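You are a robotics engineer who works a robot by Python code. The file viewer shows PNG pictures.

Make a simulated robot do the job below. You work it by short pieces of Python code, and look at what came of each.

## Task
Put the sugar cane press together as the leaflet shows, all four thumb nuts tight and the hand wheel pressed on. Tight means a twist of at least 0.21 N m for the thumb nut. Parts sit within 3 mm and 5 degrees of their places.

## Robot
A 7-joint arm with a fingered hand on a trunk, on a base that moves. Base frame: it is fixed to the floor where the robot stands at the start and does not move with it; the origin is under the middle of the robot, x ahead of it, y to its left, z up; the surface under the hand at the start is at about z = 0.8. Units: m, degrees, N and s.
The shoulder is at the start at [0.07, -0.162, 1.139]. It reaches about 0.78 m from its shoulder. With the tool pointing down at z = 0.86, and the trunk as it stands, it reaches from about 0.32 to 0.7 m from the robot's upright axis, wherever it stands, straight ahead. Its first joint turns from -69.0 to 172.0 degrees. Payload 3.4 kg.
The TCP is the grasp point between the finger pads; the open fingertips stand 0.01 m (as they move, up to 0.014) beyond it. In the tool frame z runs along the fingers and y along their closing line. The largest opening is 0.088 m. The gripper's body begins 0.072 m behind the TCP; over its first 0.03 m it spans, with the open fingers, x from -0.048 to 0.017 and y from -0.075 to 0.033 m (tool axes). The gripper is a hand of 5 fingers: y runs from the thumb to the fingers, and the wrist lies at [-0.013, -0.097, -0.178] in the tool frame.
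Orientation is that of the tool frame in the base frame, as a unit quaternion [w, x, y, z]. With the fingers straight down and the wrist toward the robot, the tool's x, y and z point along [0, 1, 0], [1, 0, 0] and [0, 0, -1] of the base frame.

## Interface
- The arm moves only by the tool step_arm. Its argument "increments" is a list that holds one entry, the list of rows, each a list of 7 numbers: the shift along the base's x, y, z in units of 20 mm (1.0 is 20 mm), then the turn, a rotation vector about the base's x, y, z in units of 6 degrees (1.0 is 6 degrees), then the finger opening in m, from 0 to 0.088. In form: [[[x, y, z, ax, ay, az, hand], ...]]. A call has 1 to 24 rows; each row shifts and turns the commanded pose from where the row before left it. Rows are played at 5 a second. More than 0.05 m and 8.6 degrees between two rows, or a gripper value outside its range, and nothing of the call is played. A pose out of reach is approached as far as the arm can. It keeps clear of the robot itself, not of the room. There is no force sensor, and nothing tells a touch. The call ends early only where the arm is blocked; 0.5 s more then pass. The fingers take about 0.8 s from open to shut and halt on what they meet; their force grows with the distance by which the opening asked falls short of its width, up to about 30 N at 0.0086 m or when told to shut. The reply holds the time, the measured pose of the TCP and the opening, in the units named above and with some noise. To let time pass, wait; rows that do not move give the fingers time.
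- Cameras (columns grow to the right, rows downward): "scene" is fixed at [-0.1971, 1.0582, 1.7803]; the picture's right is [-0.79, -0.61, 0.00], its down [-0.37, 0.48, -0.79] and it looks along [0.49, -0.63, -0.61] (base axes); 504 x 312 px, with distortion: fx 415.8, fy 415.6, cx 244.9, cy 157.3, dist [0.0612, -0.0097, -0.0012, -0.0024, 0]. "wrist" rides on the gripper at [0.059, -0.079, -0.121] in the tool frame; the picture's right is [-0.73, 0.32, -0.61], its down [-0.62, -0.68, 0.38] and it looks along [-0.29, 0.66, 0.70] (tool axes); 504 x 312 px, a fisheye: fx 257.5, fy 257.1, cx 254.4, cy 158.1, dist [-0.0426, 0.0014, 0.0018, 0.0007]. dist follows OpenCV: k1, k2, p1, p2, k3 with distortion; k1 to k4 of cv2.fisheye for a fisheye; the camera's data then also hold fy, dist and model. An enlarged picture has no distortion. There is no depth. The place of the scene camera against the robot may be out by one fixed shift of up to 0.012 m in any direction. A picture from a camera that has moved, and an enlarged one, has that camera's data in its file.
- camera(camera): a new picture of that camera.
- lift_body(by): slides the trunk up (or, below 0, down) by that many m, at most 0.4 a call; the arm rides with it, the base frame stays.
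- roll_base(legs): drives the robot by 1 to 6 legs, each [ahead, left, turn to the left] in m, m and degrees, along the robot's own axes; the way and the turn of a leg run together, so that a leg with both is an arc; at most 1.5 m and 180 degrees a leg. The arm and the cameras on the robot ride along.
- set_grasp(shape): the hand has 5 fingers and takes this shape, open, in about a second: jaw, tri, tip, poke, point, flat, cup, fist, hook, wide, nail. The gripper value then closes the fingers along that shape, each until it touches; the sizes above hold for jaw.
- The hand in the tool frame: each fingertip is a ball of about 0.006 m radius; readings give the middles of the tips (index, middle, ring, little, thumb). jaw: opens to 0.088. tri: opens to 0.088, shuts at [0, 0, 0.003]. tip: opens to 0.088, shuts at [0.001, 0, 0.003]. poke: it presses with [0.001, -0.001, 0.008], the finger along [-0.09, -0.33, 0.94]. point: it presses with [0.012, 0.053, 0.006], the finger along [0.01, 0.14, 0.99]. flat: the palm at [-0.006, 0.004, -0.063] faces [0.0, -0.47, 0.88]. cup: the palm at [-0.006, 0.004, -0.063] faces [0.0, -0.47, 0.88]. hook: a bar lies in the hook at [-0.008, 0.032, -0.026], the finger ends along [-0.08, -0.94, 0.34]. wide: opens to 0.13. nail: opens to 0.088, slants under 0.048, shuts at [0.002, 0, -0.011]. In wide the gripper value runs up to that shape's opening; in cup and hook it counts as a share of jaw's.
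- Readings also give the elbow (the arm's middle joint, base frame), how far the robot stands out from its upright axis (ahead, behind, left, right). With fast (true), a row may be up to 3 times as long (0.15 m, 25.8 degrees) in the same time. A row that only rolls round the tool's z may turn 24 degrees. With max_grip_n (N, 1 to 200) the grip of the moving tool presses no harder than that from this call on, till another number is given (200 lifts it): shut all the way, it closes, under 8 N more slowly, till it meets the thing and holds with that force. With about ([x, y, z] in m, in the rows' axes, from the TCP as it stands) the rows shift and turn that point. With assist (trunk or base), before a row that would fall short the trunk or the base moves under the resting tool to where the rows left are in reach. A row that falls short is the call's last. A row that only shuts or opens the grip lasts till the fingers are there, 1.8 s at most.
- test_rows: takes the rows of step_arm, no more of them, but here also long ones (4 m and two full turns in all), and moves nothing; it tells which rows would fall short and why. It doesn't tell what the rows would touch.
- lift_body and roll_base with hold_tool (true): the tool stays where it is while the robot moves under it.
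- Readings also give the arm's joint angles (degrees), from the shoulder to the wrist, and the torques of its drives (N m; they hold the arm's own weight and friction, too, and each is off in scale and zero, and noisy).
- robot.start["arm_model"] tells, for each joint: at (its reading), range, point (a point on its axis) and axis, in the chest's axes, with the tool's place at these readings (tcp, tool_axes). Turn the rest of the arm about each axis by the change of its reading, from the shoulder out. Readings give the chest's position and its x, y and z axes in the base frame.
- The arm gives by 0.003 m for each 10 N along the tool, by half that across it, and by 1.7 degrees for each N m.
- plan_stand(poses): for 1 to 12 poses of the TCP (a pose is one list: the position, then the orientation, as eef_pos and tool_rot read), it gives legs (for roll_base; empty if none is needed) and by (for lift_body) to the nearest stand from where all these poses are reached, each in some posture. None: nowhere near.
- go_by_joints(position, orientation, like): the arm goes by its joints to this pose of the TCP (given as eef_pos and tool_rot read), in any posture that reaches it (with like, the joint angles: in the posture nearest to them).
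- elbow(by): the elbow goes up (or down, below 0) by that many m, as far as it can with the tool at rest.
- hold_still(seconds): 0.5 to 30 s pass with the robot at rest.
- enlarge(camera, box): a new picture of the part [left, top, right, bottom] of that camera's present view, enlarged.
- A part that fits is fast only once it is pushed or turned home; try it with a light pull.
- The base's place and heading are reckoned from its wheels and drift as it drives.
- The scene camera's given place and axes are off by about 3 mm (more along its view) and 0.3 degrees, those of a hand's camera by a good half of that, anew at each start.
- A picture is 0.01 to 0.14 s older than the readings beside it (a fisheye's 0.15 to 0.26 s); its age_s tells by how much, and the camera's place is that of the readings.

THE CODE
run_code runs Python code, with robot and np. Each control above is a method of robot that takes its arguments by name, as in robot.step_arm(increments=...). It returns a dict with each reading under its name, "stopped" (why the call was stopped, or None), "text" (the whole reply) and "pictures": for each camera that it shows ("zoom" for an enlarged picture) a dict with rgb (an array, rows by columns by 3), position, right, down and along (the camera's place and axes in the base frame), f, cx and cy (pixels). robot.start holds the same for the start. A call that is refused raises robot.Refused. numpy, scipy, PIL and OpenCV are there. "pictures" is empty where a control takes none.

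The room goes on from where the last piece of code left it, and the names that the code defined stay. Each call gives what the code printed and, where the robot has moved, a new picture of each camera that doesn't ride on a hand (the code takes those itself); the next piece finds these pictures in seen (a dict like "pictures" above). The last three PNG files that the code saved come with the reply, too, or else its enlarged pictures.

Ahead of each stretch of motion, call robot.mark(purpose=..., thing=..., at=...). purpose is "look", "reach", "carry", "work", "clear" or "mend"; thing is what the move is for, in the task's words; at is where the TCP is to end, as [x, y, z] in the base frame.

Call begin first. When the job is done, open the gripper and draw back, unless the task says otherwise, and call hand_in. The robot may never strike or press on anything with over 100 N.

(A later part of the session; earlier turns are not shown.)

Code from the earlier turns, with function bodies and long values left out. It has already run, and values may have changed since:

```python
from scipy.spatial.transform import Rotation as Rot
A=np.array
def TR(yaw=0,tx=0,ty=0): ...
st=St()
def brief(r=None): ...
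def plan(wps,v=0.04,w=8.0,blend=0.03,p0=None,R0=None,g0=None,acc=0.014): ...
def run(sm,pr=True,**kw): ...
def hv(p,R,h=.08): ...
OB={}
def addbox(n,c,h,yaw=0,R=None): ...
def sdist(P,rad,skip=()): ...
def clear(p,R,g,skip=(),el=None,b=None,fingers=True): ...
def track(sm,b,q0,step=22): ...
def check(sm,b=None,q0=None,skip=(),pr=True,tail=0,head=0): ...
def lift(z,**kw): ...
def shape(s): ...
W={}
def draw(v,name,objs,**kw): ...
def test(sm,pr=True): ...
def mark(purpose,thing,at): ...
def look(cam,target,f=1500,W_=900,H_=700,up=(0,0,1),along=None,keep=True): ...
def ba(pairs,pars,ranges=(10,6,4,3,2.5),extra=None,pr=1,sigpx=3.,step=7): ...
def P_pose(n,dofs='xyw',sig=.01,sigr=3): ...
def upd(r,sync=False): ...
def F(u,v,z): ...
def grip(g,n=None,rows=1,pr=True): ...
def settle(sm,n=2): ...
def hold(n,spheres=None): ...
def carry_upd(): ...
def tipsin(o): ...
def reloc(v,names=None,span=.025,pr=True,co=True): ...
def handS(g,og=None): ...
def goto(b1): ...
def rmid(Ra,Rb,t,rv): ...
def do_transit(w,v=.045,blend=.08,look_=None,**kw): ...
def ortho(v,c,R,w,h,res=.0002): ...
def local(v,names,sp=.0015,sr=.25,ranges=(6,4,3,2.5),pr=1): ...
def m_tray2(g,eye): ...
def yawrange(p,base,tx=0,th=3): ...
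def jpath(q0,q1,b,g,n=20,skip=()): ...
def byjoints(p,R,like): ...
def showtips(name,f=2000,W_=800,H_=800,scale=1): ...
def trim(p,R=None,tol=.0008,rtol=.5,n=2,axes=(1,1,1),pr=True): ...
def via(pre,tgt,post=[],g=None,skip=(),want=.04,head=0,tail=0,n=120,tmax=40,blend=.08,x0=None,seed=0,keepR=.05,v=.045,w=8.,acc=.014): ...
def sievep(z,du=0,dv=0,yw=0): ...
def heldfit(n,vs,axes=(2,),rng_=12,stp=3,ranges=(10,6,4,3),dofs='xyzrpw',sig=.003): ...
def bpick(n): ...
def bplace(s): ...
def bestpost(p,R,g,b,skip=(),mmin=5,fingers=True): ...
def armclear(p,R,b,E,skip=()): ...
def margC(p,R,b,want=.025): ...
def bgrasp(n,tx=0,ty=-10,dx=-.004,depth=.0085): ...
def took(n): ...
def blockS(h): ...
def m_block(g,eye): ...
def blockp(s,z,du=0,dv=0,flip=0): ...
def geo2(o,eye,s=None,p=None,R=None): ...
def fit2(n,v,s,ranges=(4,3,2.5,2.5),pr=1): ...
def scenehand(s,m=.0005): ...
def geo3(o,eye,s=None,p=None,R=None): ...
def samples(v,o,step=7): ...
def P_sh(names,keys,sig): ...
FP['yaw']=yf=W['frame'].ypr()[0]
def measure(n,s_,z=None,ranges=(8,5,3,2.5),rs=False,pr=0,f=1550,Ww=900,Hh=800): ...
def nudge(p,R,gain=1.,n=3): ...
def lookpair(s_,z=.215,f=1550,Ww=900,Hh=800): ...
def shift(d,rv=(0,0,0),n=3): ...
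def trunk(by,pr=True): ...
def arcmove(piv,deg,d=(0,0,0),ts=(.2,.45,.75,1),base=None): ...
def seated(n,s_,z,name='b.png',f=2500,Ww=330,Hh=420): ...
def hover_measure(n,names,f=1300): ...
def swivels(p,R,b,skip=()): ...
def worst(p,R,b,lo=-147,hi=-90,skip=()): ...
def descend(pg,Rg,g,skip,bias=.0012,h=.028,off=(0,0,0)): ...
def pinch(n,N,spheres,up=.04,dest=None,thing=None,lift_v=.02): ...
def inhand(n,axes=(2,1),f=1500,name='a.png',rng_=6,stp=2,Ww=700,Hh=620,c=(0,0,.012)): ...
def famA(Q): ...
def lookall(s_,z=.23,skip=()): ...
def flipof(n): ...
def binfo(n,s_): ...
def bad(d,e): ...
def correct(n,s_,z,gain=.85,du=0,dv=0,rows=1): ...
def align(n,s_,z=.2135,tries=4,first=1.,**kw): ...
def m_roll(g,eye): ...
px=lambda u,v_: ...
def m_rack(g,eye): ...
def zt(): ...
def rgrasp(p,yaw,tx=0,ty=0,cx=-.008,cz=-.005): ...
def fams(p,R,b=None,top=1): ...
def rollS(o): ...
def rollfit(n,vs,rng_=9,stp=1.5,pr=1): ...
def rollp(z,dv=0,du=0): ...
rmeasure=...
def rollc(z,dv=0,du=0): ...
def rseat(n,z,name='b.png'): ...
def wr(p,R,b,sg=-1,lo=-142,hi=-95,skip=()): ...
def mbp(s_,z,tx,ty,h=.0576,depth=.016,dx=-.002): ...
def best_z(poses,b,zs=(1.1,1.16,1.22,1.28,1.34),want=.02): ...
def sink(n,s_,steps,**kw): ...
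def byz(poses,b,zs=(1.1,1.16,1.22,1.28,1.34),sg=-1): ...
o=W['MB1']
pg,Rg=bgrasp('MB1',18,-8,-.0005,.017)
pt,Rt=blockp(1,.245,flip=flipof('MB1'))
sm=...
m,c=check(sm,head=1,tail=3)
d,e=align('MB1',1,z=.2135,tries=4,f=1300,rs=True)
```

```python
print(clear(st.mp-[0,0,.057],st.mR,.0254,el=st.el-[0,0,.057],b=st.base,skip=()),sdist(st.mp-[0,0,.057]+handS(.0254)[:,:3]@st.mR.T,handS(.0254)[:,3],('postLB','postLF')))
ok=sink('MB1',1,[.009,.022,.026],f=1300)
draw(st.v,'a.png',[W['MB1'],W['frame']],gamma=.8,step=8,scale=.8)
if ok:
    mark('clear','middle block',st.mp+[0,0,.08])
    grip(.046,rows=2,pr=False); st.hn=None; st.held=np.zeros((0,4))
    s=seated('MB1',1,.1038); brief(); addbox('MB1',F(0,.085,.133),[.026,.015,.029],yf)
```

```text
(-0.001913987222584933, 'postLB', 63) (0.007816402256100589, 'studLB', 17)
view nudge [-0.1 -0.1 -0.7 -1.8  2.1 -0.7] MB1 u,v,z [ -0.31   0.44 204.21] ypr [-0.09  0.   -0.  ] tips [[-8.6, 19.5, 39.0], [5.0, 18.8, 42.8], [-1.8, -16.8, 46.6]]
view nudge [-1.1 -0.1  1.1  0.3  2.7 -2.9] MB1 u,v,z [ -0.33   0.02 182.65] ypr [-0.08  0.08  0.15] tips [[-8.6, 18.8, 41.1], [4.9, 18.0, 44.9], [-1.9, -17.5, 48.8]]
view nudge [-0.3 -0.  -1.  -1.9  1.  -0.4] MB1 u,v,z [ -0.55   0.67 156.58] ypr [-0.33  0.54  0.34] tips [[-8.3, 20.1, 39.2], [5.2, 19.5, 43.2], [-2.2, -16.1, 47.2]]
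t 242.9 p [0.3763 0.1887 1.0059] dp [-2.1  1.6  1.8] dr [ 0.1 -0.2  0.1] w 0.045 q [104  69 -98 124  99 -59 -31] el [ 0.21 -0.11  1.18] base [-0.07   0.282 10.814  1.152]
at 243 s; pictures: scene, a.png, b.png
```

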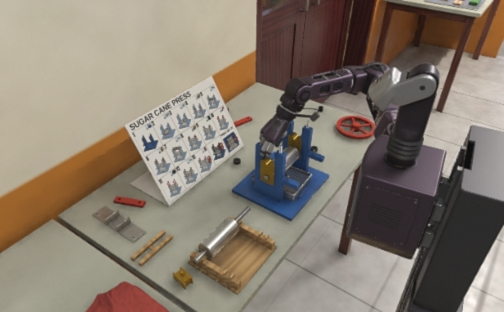

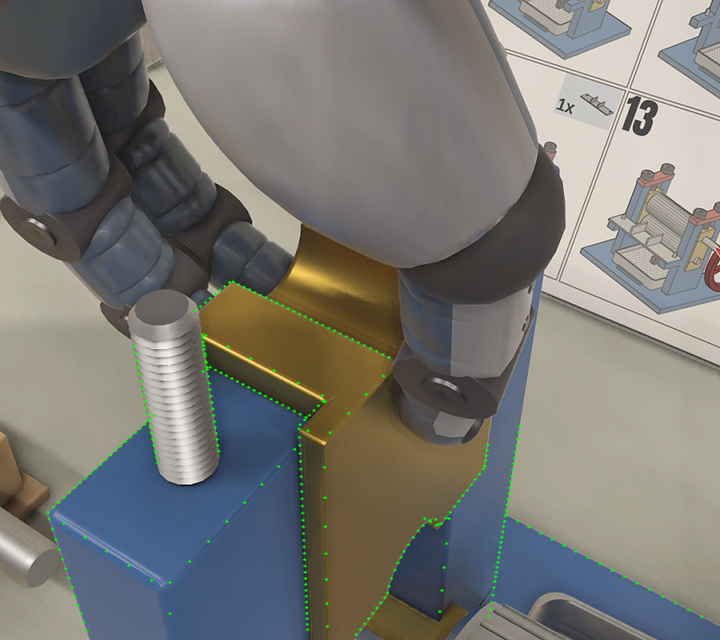

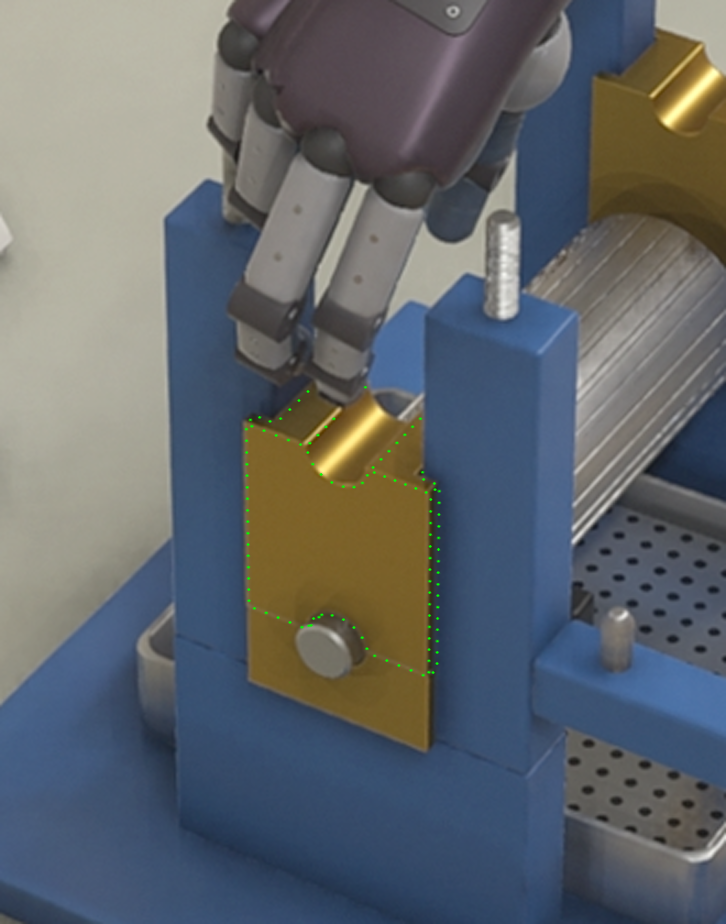

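```python
for tx in(0,5,10):
    print(tx,byz(hv(*rgrasp(W['R2'].p,2.4,tx,cx=.004),.1),st.base[:3]),byz([rgrasp(F(0,0,z),yf,tx,cx=.004) for z in(.16,.275)],st.base[:3]),clear(*rgrasp(F(0,0,.162),yf,tx,cx=.004),.075))
```

```text
0 [15, 15, 13, 13, 13] [-1, 7, 7, 7, 10] (0.02323425558686603, 'postRB', 15)
5 [17, 15, 15, 15, 16] [-1, -1, 8, 10, 13] (0.020199639475898243, 'roll1', 4)
10 [19, 19, 18, 18, 17] [-1, 5, 8, 14, 16] (0.016653794570200407, 'roll1', 4)
at 243 s; pictures: none, as the robot has not moved
```

```python
lift(1.32)
TXR=7; pg,Rg=rgrasp(W['R2'].p,2.4,TXR,cx=.004); ph=pg+[0,0,.09]
sm=plan([([.375,.32,1.10],rmid(st.R,Rg,.5,[0,0,0]),.06),(ph,Rg,.074)],blend=.08,v=.045)
m,c=check(sm+plan([(pg,Rg,.074)],p0=ph,R0=Rg,g0=.074),skip=('roll2','shaft2'))
if test(sm+plan([(pg,Rg,.074)],p0=ph,R0=Rg,g0=.074)):
    mark('reach','long roller',pg); run(sm); shape('jaw')
    v=look('wrist',W['R2'].p+[0,0,0],f=650,W_=1000,H_=800); reloc(v,['R2','rack','TB1','frame'],span=.012)
    draw(v,'a.png',[W['R2'],W['rack'],W['TB1']],step=7,gamma=.85)
```

```text
t 245.4 p [0.3772 0.1878 1.1739] dp [0. 0. 0.] dr [0. 0. 0.] w 0.045 q [104  69 -98 124  99 -59 -31] el [ 0.21 -0.11  1.35] base [-0.071  0.28  10.814  1.318] 
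rows 20 margin 15.1 end q [  69   -3 -126   73   42  -60  116] clear [(0.019, 'rack', 4, 19), (0.027, 'rack', 4, 18), (0.047, 'rack', 4, 17)]
test(20 rows): every row is in reach
t 248.7 p [0.3699 0.4487 0.9293] dp [ 0.6 -0.4 -0.4] dr [ 0.1  0.2 -0.1] w 0.0711 q [  77    4 -115   89   45  -73  112] el [0.32 0.2  1.24] base [-0.071  0.283 10.814  1.319] 
jaw 0.0799 [[0.0053, 0.0492, 0.0026], [-0.0089, 0.0501, 0.0033], [-0.0233, 0.0444, 0.0026], [-0.0364, 0.0387, -0.0117], [-0.0004, -0.0499, 0.0018]]
ba n 710 median |r| 0.45 px inl 0.93
reloc shift mm [-0.6 -2.1 -0. ] deg 0.01
at 254 s; pictures: scene, a.png
```

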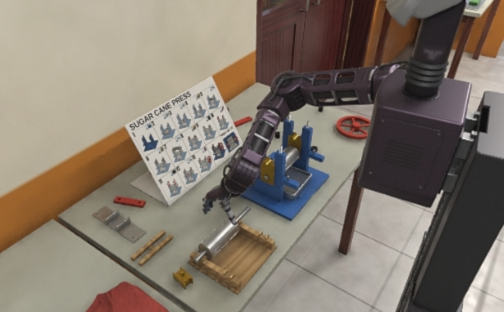

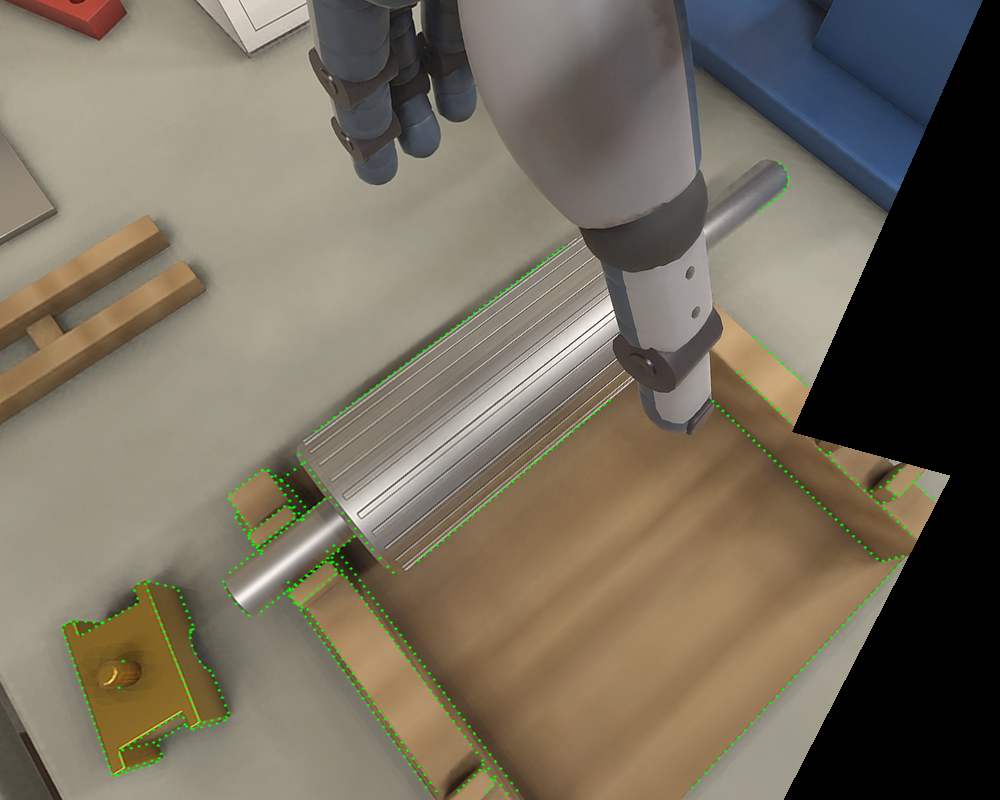

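```python
o=W['R2']; pg,Rg=rgrasp(o.p,2.4,TXR,cx=.003,cz=-.006); pg=pg-Rg@[0,.002,0]
descend(pg,Rg,.074,('roll2','shaft2'),h=.03)
grip(0.,200,pr=False); took('R2'); hold('R2',rollS(o)); OB.pop('roll2'); OB.pop('shaft2'); print(tipsin(o).tolist())
mark('carry','long roller',rgrasp(F(0,0,.162),yf,TXR,cx=.003)[0])
dxy=(st.mp-st.p)*[.7,.7,0]
run(settle(plan([(st.p+dxy+[0,0,.006],None,0.,.008),(st.p+dxy+[0,0,.04],None,0.,.02)],blend=.004),4)); carry_upd()
v=look('wrist',o.p,f=600,W_=1000,H_=800); s=look('scene',o.p,f=2500,W_=520,H_=460); scenehand(s)
rollfit('R2',[v,s,s]); draw(s,'b.png',[o,W['rack']],scale=1.6,step=6); draw(v,'a.png',[o],step=7,gamma=.85,scale=.8)
```

```text
rows 7 margin 18.8 end q [  69   -3 -126   73   42  -60  116] clear [(0.02, 'rack', 4, 6), (0.026, 'rack', 4, 5), (0.036, 'rack', 4, 4)]
test(7 rows): every row is in reach
at grasp: err mm [-2.3  0.2  1.8] q [  65.   -1. -119.   73.   38.  -64.  111.] el [0.29 0.22 1.18]
in hand [ 4.0797  2.9916 -6.3172] [180.    7.3  90.5]
[[28.8, 0.9, -13.5], [27.9, -13.9, -13.2], [30.4, -27.3, -9.5], [30.9, -39.0, -0.5], [-28.9, -3.7, -4.6]]
t 262.3 p [0.3657 0.4481 0.8799] dp [-0.7 -1.1 -0.3] dr [ 0.1  0.4 -0. ] w 0.0405 q [  70    2 -116   82   40  -70  111] el [0.3  0.21 1.2 ] base [-0.07   0.282 10.819  1.32 ] 
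turned (np.float64(0.0), np.float64(-1.5))
ba n 549 median |r| 0.73 px inl 0.89
in hand [ 4.2727  2.7001 -5.4947] [178.5   7.3  93.5]
p=[0.3689 0.4525 0.885 ] ypr=[-1.14  0.11 -1.89] w 0.0405 [[28.7, 2.5, -12.6], [29.0, -12.2, -12.9], [30.7, -24.8, -9.8], [32.2, -38.3, 0.3], [-27.9, -4.0, -5.7]]
at 262 s; pictures: scene, b.png, a.png
```

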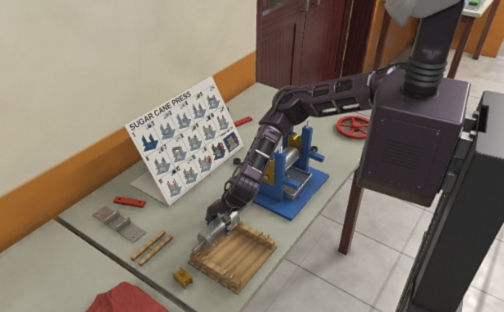

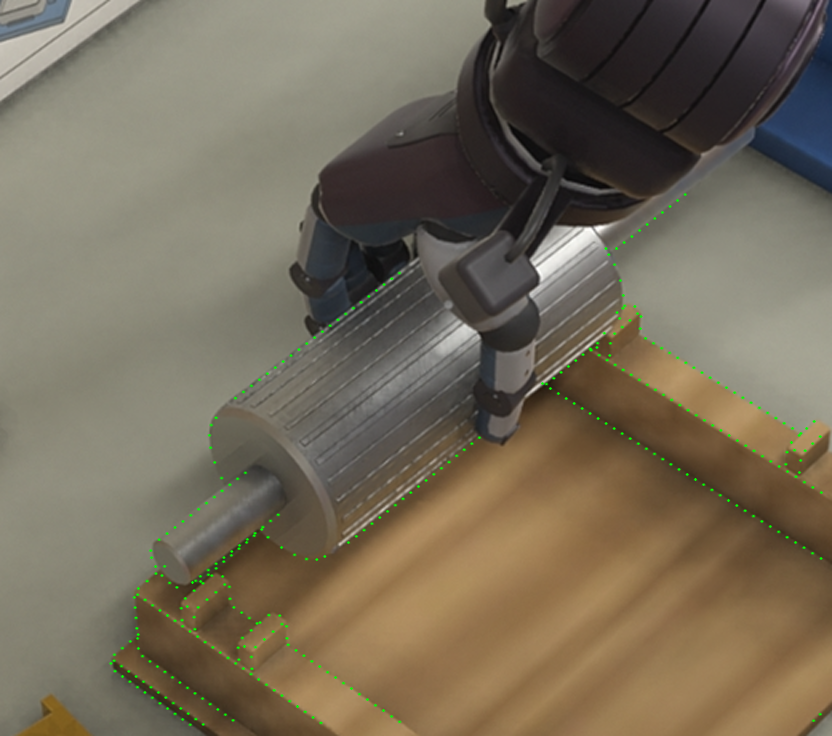

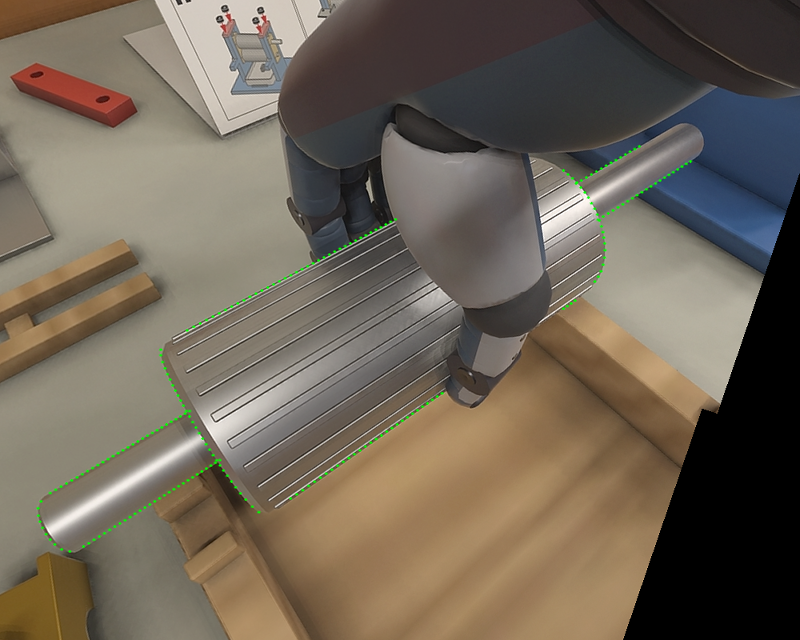

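```python
def rollp(z,dv=0,du=0,tx=TXR):
    a=st.hR[:,1]; R=TR(yf,tx); b=R@a; t=W['frame'].R[:,1]*np.sign(b@W['frame'].R[:,1]); ax=np.cross(b,t)
    R=Rot.from_rotvec(ax).as_matrix()@R; return F(du,dv,z)-R@st.hp,R
pt,Rt=rollp(.272)
sm=plan([(st.p+[0,0,.06],None,0.),([.37,.40,1.10],rmid(st.R,Rt,.5,[0,0,0]),0.),([.378,.15,1.11],Rt,0.),(pt,Rt,0.)],v=.04,blend=.08,acc=.009)
m,c=check(sm,head=2)
if test(sm) and c>.025:
    run(settle(sm,3)); carry_upd()
    rmeasure('R2'); draw(st.v,'a.png',[W['R2'],W['frame']],step=7,gamma=.85,scale=.8); draw(st.s,'b.png',[W['R2'],W['frame']],scale=1.6,step=7)
```

```text
rows 18 margin 9.8 end q [ 103   79 -119  130   53  -60   68] clear [(0.029, 'studLF', 57, 16), (0.029, 'studRF', 49, 17), (0.032, 'studLF', 57, 15)]
test(18 rows): every row is in reach
t 267.4 p [0.3803 0.0976 1.0673] dp [-0.1 -0.7 -0.7] dr [ 0.2  0.1 -0. ] w 0.0399 q [ 101   78 -119  130   51  -59   70] el [ 0.18 -0.14  1.33] base [-0.069  0.279 10.819  1.329] 
view nudge [ 0.5  0.4  1.6 -0.6  1.4 -2.9]
turned (np.float64(1.5), np.float64(1.5))
ba n 475 median |r| 0.38 px inl 0.91
in hand [ 2.4086  3.4531 -4.863 ] [179.1   7.2  92.2]
u,v,z [  0.65  -2.53 270.54] ends u [-1.3  2.6] ends z [272.  269.1] w 0.0399
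at 267 s; pictures: scene, a.png, b.png
```

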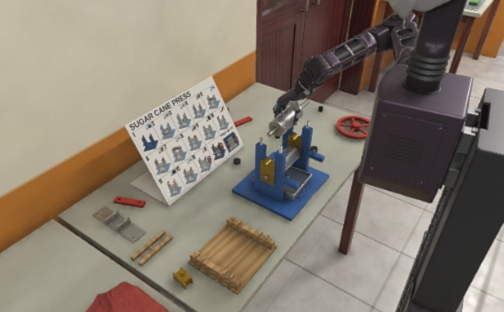

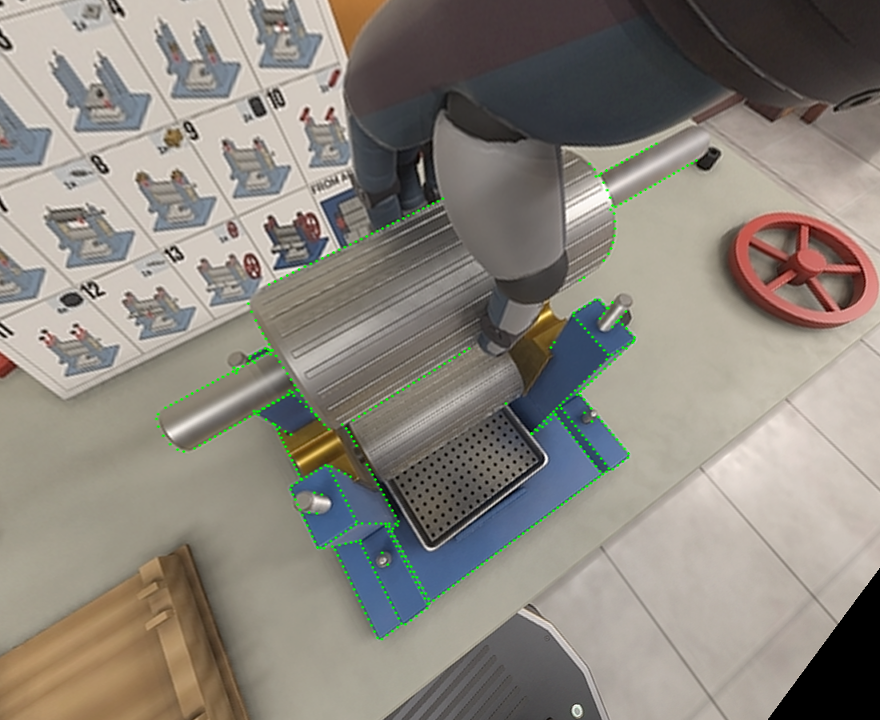

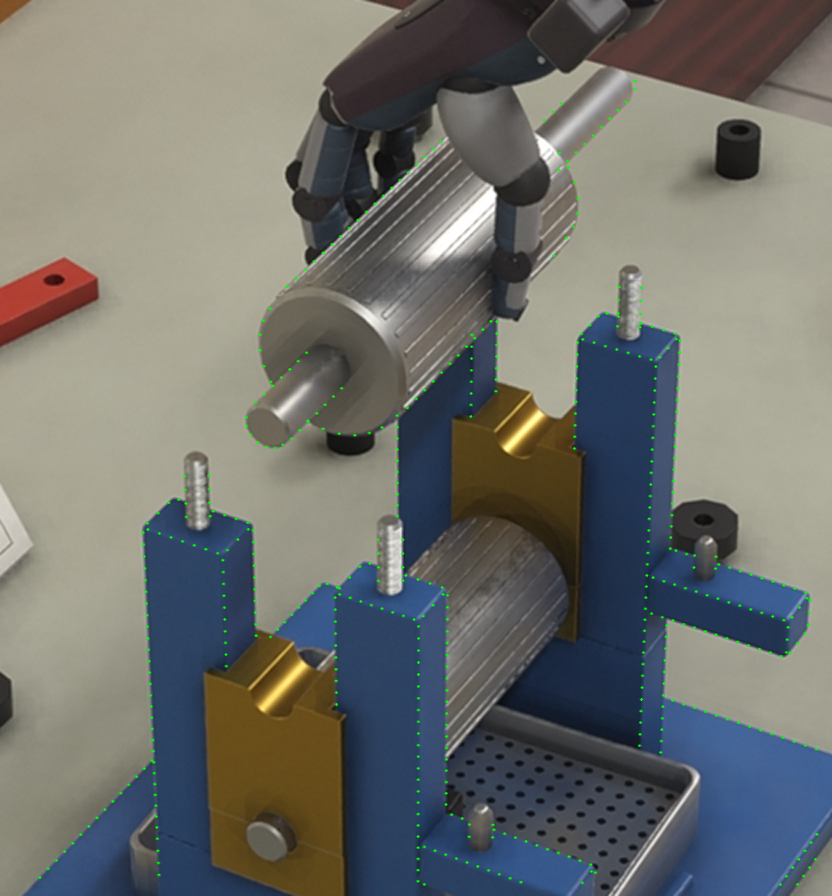

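```python
p1,R1_=rollc(.24); p2,R2_=rollc(.176)
sm=plan([(p1,R1_,0.),(p2,R2_,0.)],v=.025,acc=.008,blend=.02); m,c=check(sm)
if test(sm):
    run(settle(sm,3)); rmeasure('R2',rng_=1.5); draw(st.v,'a.png',[W['R2'],W['frame']],step=7,gamma=.85,scale=.8); draw(st.s,'b.png',[W['R2'],W['MB1'],W['MB2']],scale=1.6,step=7)
```

```text
rows 7 margin 18.1 end q [ 56  73 -88 122  34 -57  74] clear [(0.004, 'MB1', 59, 6), (0.004, 'MB1', 58, 5), (0.008, 'MB1', 58, 4)]
test(7 rows): every row is in reach
t 269.4 p [0.379 0.101 0.972] dp [-0.6  0.2 -1.6] dr [0.3 0.2 0.1] w 0.0399 q [  92   70 -127  124   34  -52   85] el [ 0.21 -0.12  1.3 ] base [-0.07   0.278 10.819  1.313] 
view nudge [ 0.7 -0.1  0.4  0.5  0.3 -1.4]
turned (np.float64(0.0), np.float64(0.0))
ba n 368 median |r| 0.48 px inl 0.92
in hand [ 1.8105  3.404  -5.5888] [180.    7.2  91.8]
u,v,z [ -0.36   0.33 175.84] ends u [-1.2  0.4] ends z [177.3 174.4] w 0.0399
at 269 s; pictures: scene, a.png, b.png
```

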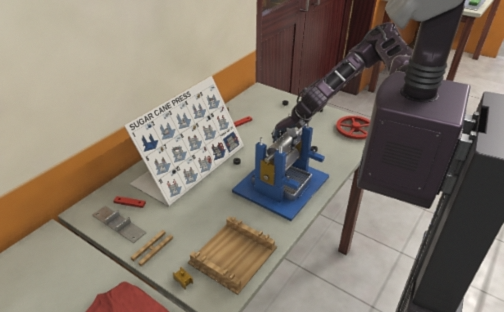

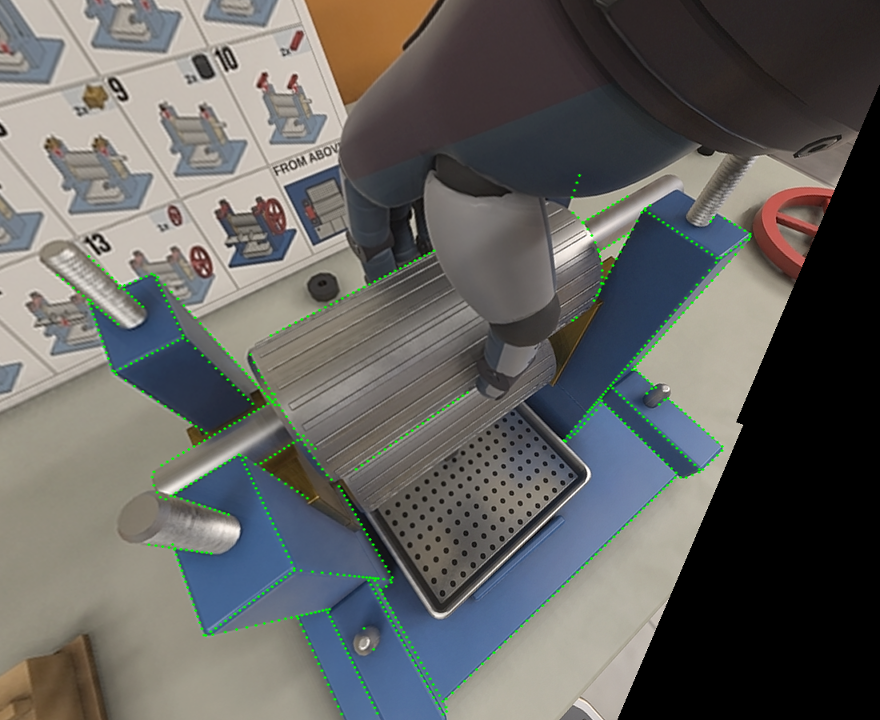

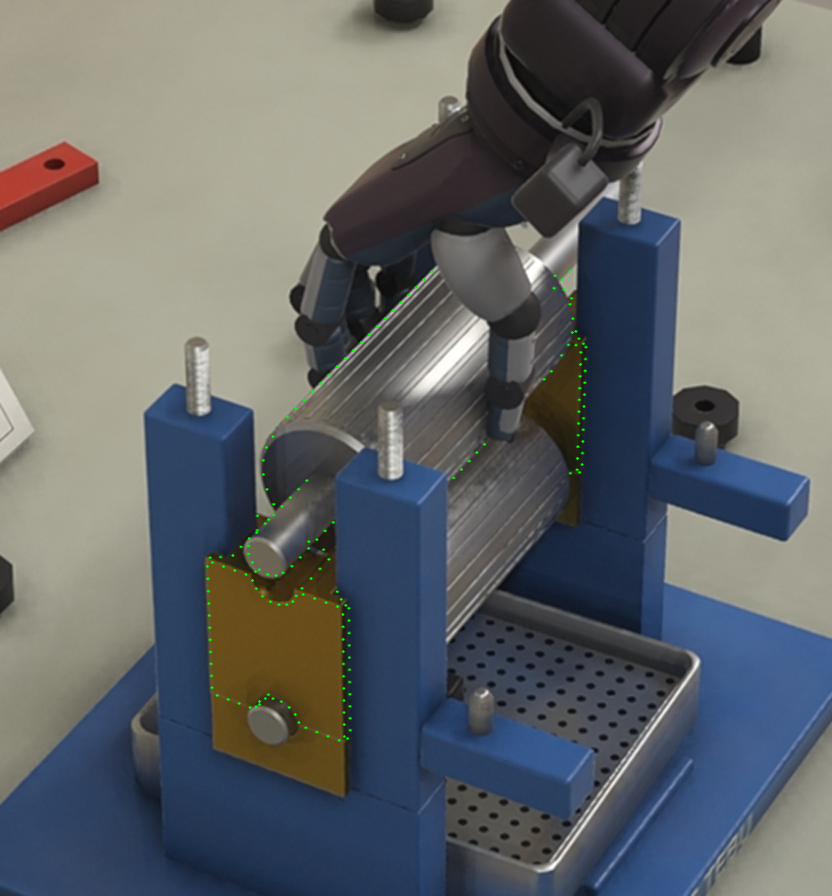

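```python
p1,R1_=rollc(.168,dv=-.0003); p2,R2_=rollc(.1615,dv=-.0003)
run(settle(plan([(p1,R1_,0.,.007),(p2,R2_,0.,.005)],blend=.002,w=2),3)); rmeasure('R2',rng_=1.5); draw(st.v,'a.png',[W['R2'],W['frame']],step=7,gamma=.85,scale=.8); draw(st.s,'b.png',[W['R2'],W['MB1'],W['MB2']],scale=1.6,step=7)
```

```text
t 271.2 p [0.3771 0.1    0.9602] dp [-2.8 -0.2  1. ] dr [ 0.2  0.3 -0.3] w 0.0399 q [  92   69 -128  124   33  -53   87] el [ 0.21 -0.12  1.29] base [-0.07   0.277 10.819  1.303] 
view nudge [ 1.1 -0.8  2.   5.1 -5.5 -6.6]
turned (np.float64(-1.5), np.float64(-1.5))
ba n 334 median |r| 0.30 px inl 0.89
in hand [ 1.9228  5.4085 -4.8889] [179.4   7.3  91.9]
u,v,z [ -0.35  -0.42 163.05] ends u [ 0.4 -1.1] ends z [162.1 164. ] w 0.0399
at 271 s; pictures: scene, a.png, b.png
```

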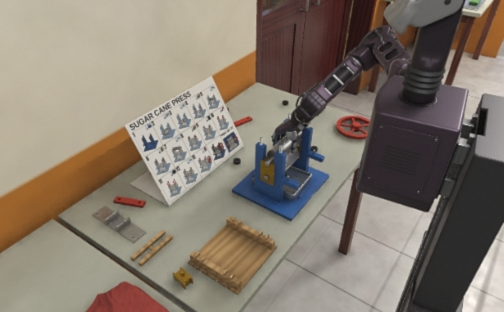

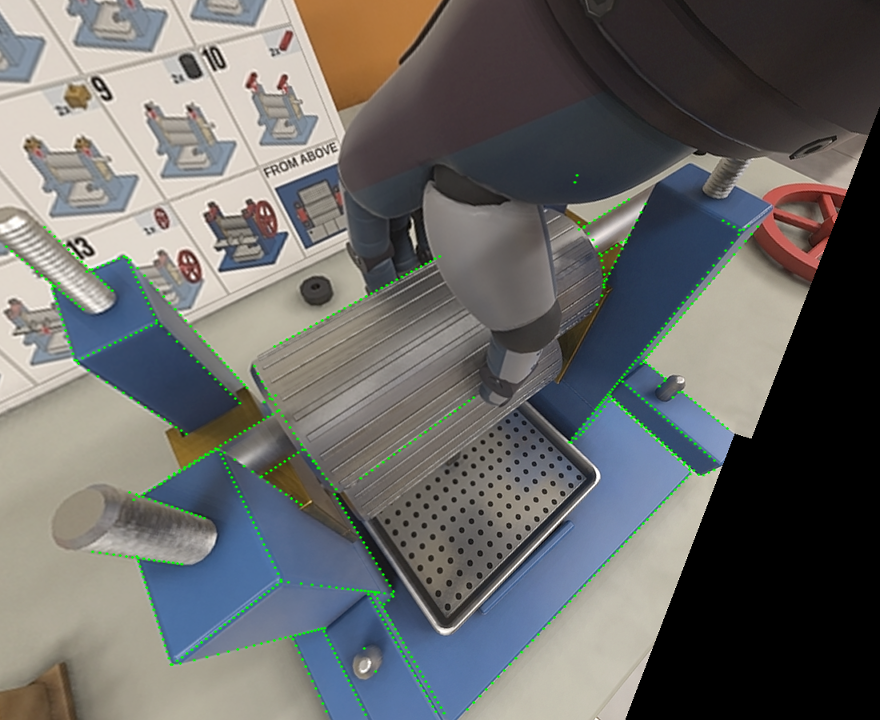

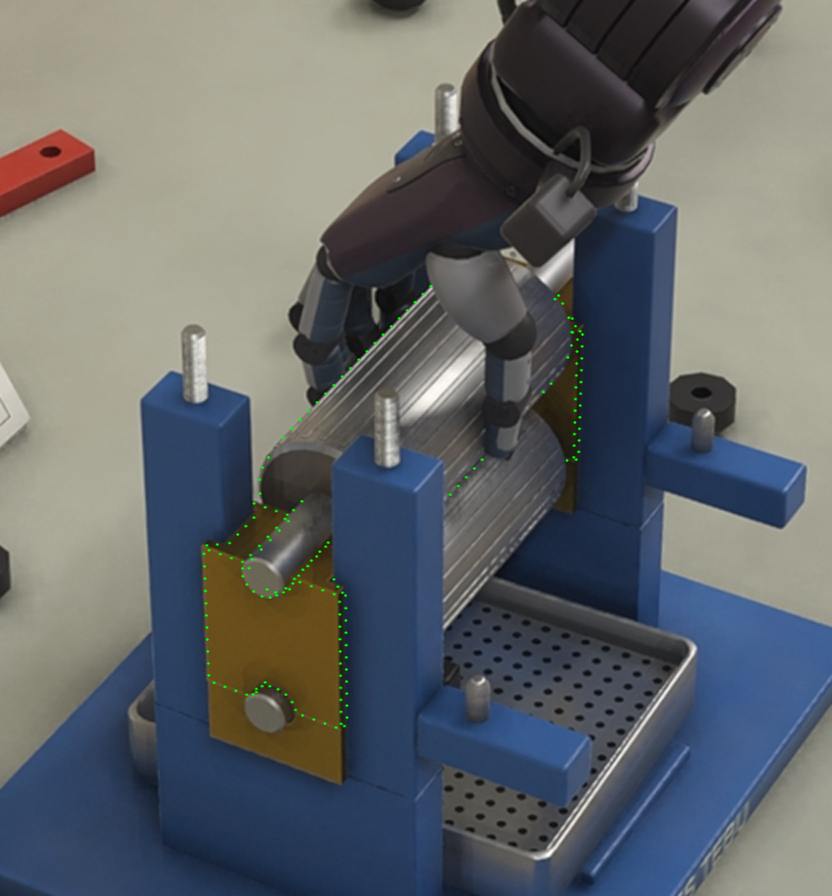

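```python
mark('clear','long roller',st.mp+[0,0,.13])
grip(.074,rows=1,pr=False); st.hn=None; st.held=np.zeros((0,4))
s=rseat('R2',.1625); addbox('roll2',F(0,0,.1625),[.026,.065,.026],yf); addbox('shaft2',F(0,-.022,.1625),[.008,.128,.008],yf)
print(W['TB1'].s)
def tbp(s_,z,tx,ty,zt=.016,dx=-.001):
    R=TR(yf+90,tx,ty); return F(0,s_*.0851,z+zt)-R@[dx,0,.003],R
st.shape='tri'
for tx,ty in((0,-15),(5,-20),(-5,-20),(-10,-15),(10,-15)):
    print(tx,ty,byz(hv(*bgrasp('TB1',tx,ty,-.001,.009),.08),st.base[:3]),byz([tbp(1,z,tx,ty) for z in(.213,.25)],st.base[:3]),clear(*bgrasp('TB1',tx,ty,-.001,.009),.046,('TB1','table')),clear(*tbp(1,.17,tx,ty),.03,('postLB','postLF','roll2','shaft2','MB1')))
st.shape='jaw'
```

```text
[ 6.1  7.   8.3 10.2 12.2 14.9 17.7 19.5 20.2 19.4 16.9 13.9 11.5 10.2  9.9 10.5  9.3]
v 0.0
{'a': np.float64(0.02605556384471547), 'b': np.float64(0.014706987655209232), 'ai': np.float64(0.02008444208071779), 'bi': np.float64(0.010477331306106492), 'h': np.float64(0.024948836109576274), 'gr': np.float64(0.008765364662943252), 'gd': np.float64(0.008268587981134052), 'kind': 2, 'pr': 0.004, 'rho': np.float64(0.0005448330200793144)}
0 -15 [16, 15, 11, 2, -1] [22, 21, 21, 21, 24] (0.011614207894595498, 'railL', 22) (0.0004027950721420086, 'studLB', 18)
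5 -20 [12, 11, 8, -1, -1] [20, 17, 16, 16, 19] (0.015452117371172204, 'railL', 22) (0.0051650323395453284, 'studLB', 18)
-5 -20 [19, 17, 13, 5, -1] [22, 19, 18, 19, 23] (0.00910762825582573, 'railL', 22) (0.004473479178256176, 'studLB', 17)
-10 -15 [22, 20, 15, 6, -1] [23, 24, 23, 25, 28] (0.006183561402167087, 'railL', 22) (0.00010789310974455325, 'studLB', 17)
10 -15 [9, 7, 3, -1, -1] [18, 20, 19, 19, 21] (0.019143819752777853, 'railL', 22) (0.003439421221045464, 'studLB', 18)
at 273 s; pictures: scene, b.png
```

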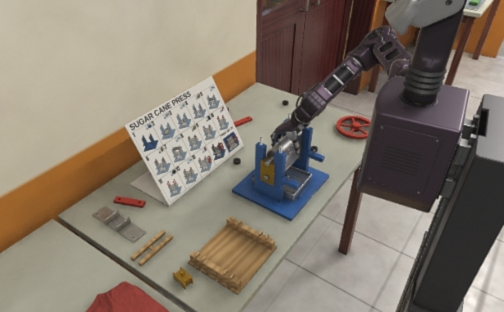

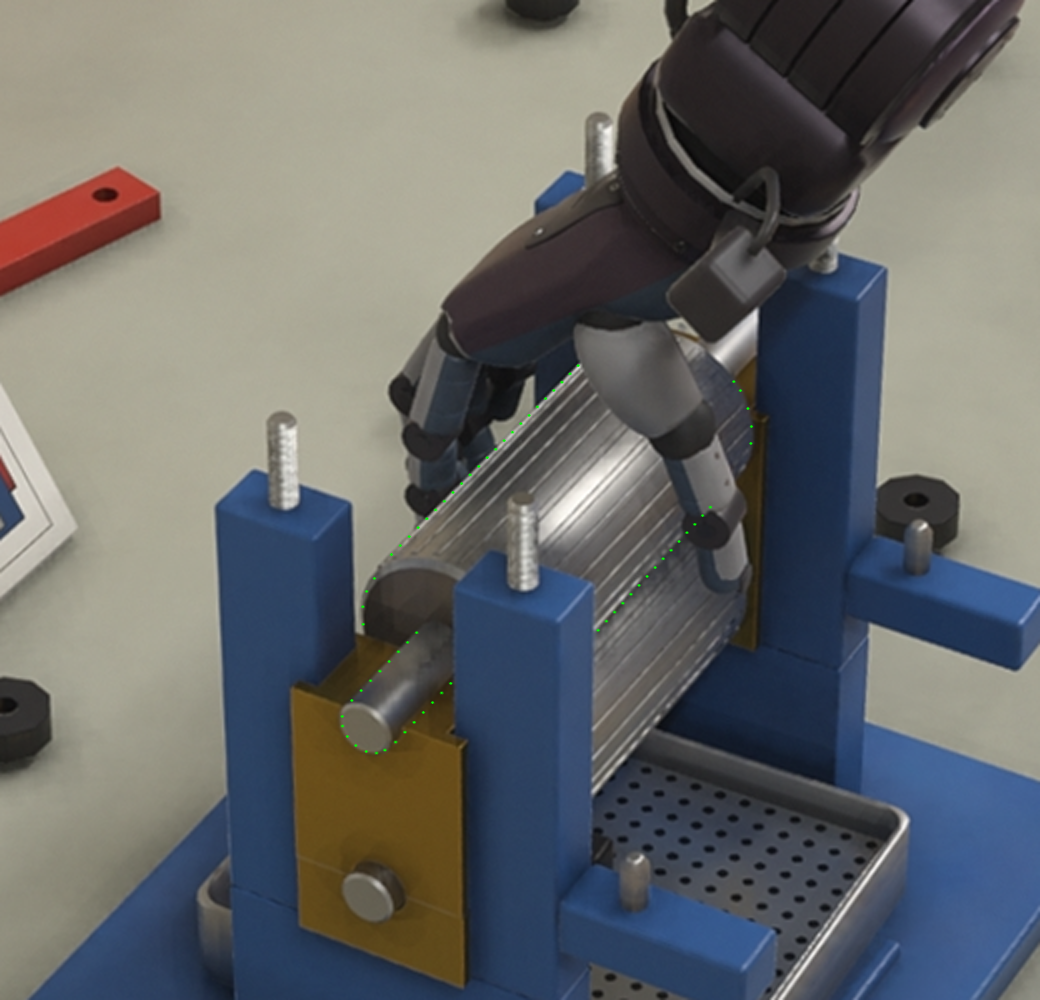

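```python
pg,Rg=bgrasp('TB1',2,-16,-.001,.009); dz=st.base[3]-1.16; ph=pg+[0,0,.075+dz]; print(dz,ph)
sm=plan([(st.p+[0,0,.135],None,.074),([.39,.30,1.11],rmid(st.R,Rg,.5,[0,0,0]),.07),(ph,Rg,.06)],blend=.06,v=.045)
m,c=check(sm,head=2); test(sm)
m,qs,es=track(sm,st.base,st.q); print(qs[::3].round() if qs is not None else None)
```

```text
0.14260000000000006 [0.3702 0.6042 1.0374]
rows 18 margin 10.4 end q [ 78  -7 -93  73  56 -54  13] clear [(0.031, 'roll2', 4, 2), (0.049, 'studLB', 4, 5), (0.057, 'studLB', 9, 6)]
test(18 rows): every row is in reach
[[  94.   70. -129.  124.   35.  -53.   86.]
 [  91.   77. -102.  132.   55.  -69.   70.]
 [ 102.   61. -108.  133.   57.  -67.   66.]
 [ 100.   40. -106.  125.   56.  -62.   58.]
 [  84.   19.  -94.  108.   51.  -65.   42.]
 [  80.   -2.  -93.   82.   54.  -56.   20.]]
at 273 s; pictures: scene
```

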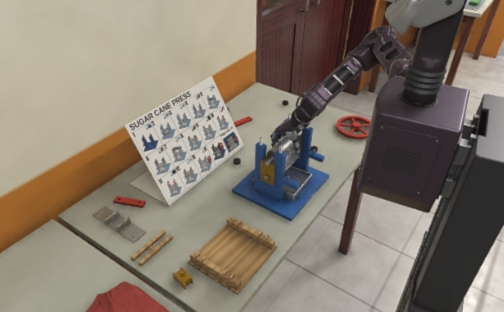

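```python
mark('reach','top block',pg); run(sm)
dz=st.mp[2]-(pg[2]+.075); bb=st.base[:3]+(st.base[3]-dz,); c=clear(st.mp-[0,0,dz],st.mR,.06,el=st.el-[0,0,dz],b=bb); print(c,wr(pg,Rg,bb))
if c[0]>.03:
    lift(bb[3]); shape('tri')
    v=look('wrist',W['TB1'].p+[0,-.02,0],f=700,W_=1000,H_=800); reloc(v,['TB1','rack'],span=.012)
    draw(v,'a.png',[W['rack'],W['TB1']],step=7,gamma=.85)
```

```text
t 277.9 p [0.3695 0.6049 1.0369] dp [-0.7  0.7 -0.5] dr [ 0.2  0.2 -0.2] w 0.06 q [  87   -9 -105   74   64  -45   20] el [0.3  0.27 1.28] base [-0.07   0.282 10.819  1.303] 
(0.045793809000940024, 'railL', 20) (14, 0.043)
t 280.2 p [0.3688 0.6038 0.8961] dp [0. 0. 0.] dr [0. 0. 0.] w 0.06 q [  88   -9 -106   74   64  -44   20] el [0.3  0.27 1.14] base [-0.072  0.281 10.819  1.161] 
tri 0.0814 [[0.0082, 0.0485, 0.0031], [-0.0069, 0.0493, 0.0023], [-0.0214, -0.0053, -0.0438], [-0.0308, -0.0091, -0.0463], [-0.0007, -0.0507, 0.0006]]
ba n 506 median |r| 0.58 px inl 0.87
reloc shift mm [ 1.1  0.5 -0.1] deg 0.11
at 282 s; pictures: scene, a.png
```

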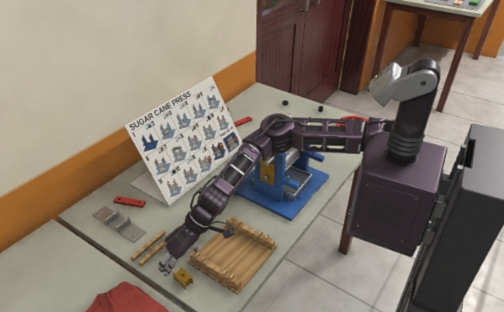

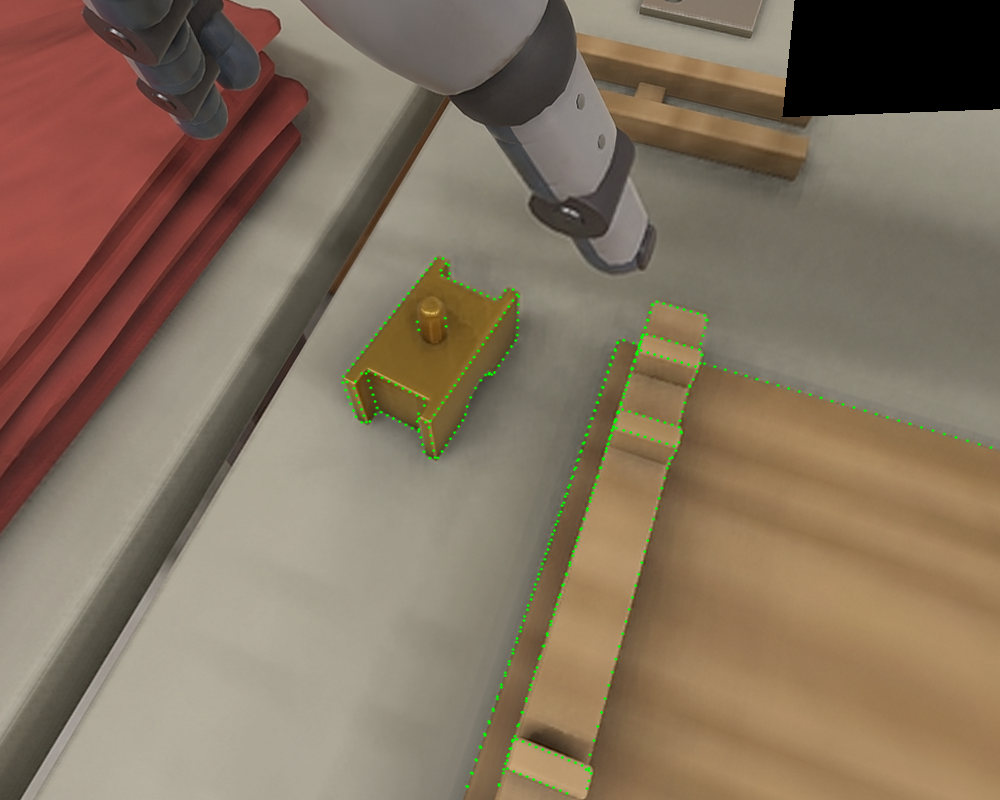

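```python
o=W['TB1']; ba([(v,o)],P_pose('TB1','xyw',.002,1.5),ranges=(4,3,2.5)); print(o)
pg,Rg=bgrasp('TB1',2,-16,-.0005,.0095); print(wr(pg,Rg,st.base))
sm=plan([(pg+[0,0,.04],Rg,.044),(pg+[0,0,.0012],Rg,.044,.011)],blend=.015); m,c=check(sm,skip=('TB1','table'))
assert test(sm); run(settle(sm,1)); print((st.mp-pg)*1000)
pinch('TB1',20,blockS(.025)+[[0,0,.033,.004]],up=.035,dest=tbp(1,.183,2,-16)[0],thing='top block')
upd(robot.hold_still(seconds=.5)); carry_upd(); inhand('TB1',f=1400,Ww=760,Hh=720,c=(0,0,.015)); draw(st.s,'b.png',[o],scale=2.5,step=5)
```

```text
ba n 144 median |r| 0.35 px inl 0.93
p=[0.3721 0.6037 0.8013] ypr=[-6.56  0.    0.  ]
(14, 0.043)
rows 7 margin 14.5 end q [ 66  -8 -91  67  47 -50   7] clear [(0.013, 'railL', 22, 6), (0.015, 'railL', 22, 5), (0.018, 'railL', 21, 4)]
test(7 rows): every row is in reach
t 283.3 p [0.3712 0.6059 0.819 ] dp [ 0.4  2.  -1.7] dr [-0.2  0.   0.3] w 0.0432 q [ 70  -9 -96  66  51 -47  10] el [0.28 0.27 1.05] base [-0.069  0.281 10.933  1.161] 
[ 0.4199  1.9972 -0.4642]
in hand [ 3.6845 -1.3872 17.0643] [-177.8  -15.9  179.7]
w 0.0225 [[-7.1, 19.0, 11.9], [7.6, 19.0, 16.0], [-0.7, -16.7, 16.1]]
turned (np.float64(0.0), np.float64(0.0))
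ba n 421 median |r| 0.50 px inl 0.85
in hand [ 3.0266 -0.6892 18.3529] [-178.2  -15.9 -180. ]
p=[0.3721 0.6039 0.8359] ypr=[-6.87 -0.03 -0.38] w 0.0225 [[-8.1, 18.2, 13.1], [6.5, 18.3, 17.2], [-1.6, -17.5, 17.1]]
at 287 s; pictures: scene, a.png, b.png
```

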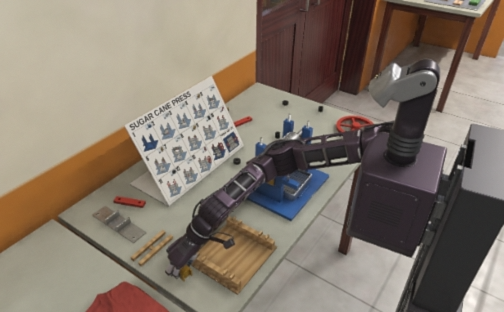

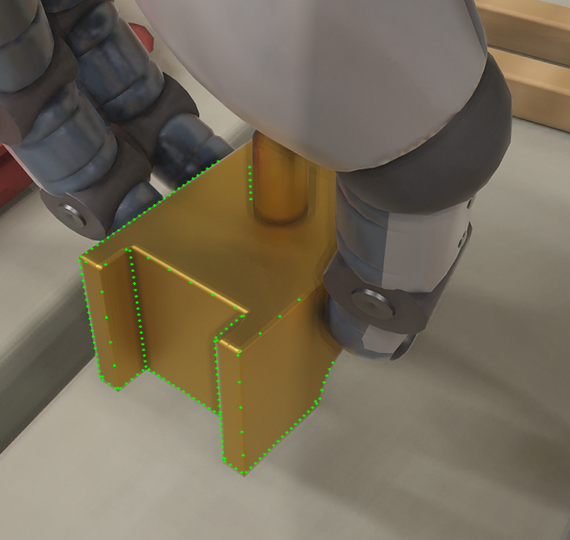

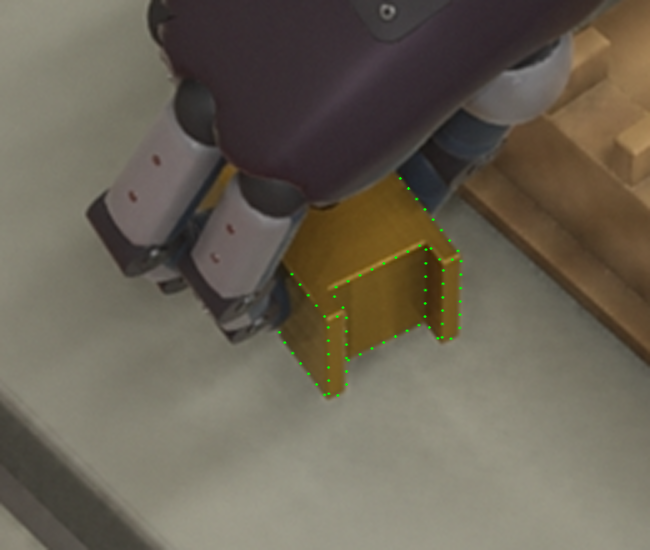

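```python
lift(1.28); carry_upd()
pt,Rt=blockp(1,.243,flip=flipof('TB1'))
sm=plan([([.375,.42,pt[2]+.035],rmid(st.R,Rt,.5,[0,0,0]),0.),(pt+[0,0.01,.025],Rt,0.),(pt,Rt,0.)],v=.042,blend=.06,acc=.01,w=7)
m,c=check(sm,tail=3); print(A([p for p,_,_ in sm]).round(3)[::2].tolist())
if test(sm) and c>.015:
    run(settle(sm,3)); d,e=measure('TB1',1,z=.235,ranges=(12,8,5,3,2.5),rs=True)
    draw(st.v,'a.png',[W['TB1'],W['frame']],gamma=.8,step=8,scale=.8); draw(st.s,'b.png',[W['TB1']],scale=2.5,step=5,gamma=.8)
```

```text
t 288.7 p [0.3709 0.6033 0.9722] dp [0. 0. 0.] dr [0. 0. 0.] w 0.0224 q [ 71  -8 -91  70  51 -53   9] el [0.29 0.26 1.18] base [-0.069  0.281 10.933  1.278] 
rows 15 margin 18.3 end q [ 75  73 -81 124  91 -51 -39] clear [(0.038, 'studLB', 63, 11), (0.062, 'studLB', 63, 10), (0.099, 'studLB', 63, 9)]
[[0.371, 0.596, 0.977], [0.372, 0.557, 1.004], [0.373, 0.492, 1.049], [0.375, 0.421, 1.088], [0.376, 0.341, 1.094], [0.377, 0.258, 1.09], [0.378, 0.199, 1.083], [0.378, 0.189, 1.063]]
test(15 rows): every row is in reach
t 293.0 p [0.3776 0.1914 1.0637] dp [0.  2.4 0.9] dr [-0.1 -0.3 -0.1] w 0.0224 q [ 72  71 -79 124  88 -51 -37] el [ 0.2  -0.12  1.25] base [-0.069  0.278 10.933  1.285] 
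view nudge [-0.8 -1.6 -0.9 -0.4 -0.5  1.2] turned (np.float64(-1.5), np.float64(-1.5))
TB1 u,v,z [ -1.5    2.54 243.74] ypr [ 0.52  0.88 -0.57] tips [[-6.5, 18.0, 13.3], [8.4, 19.5, 17.5], [-0.4, -17.8, 17.2]]
at 293 s; pictures: scene, a.png, b.png
```

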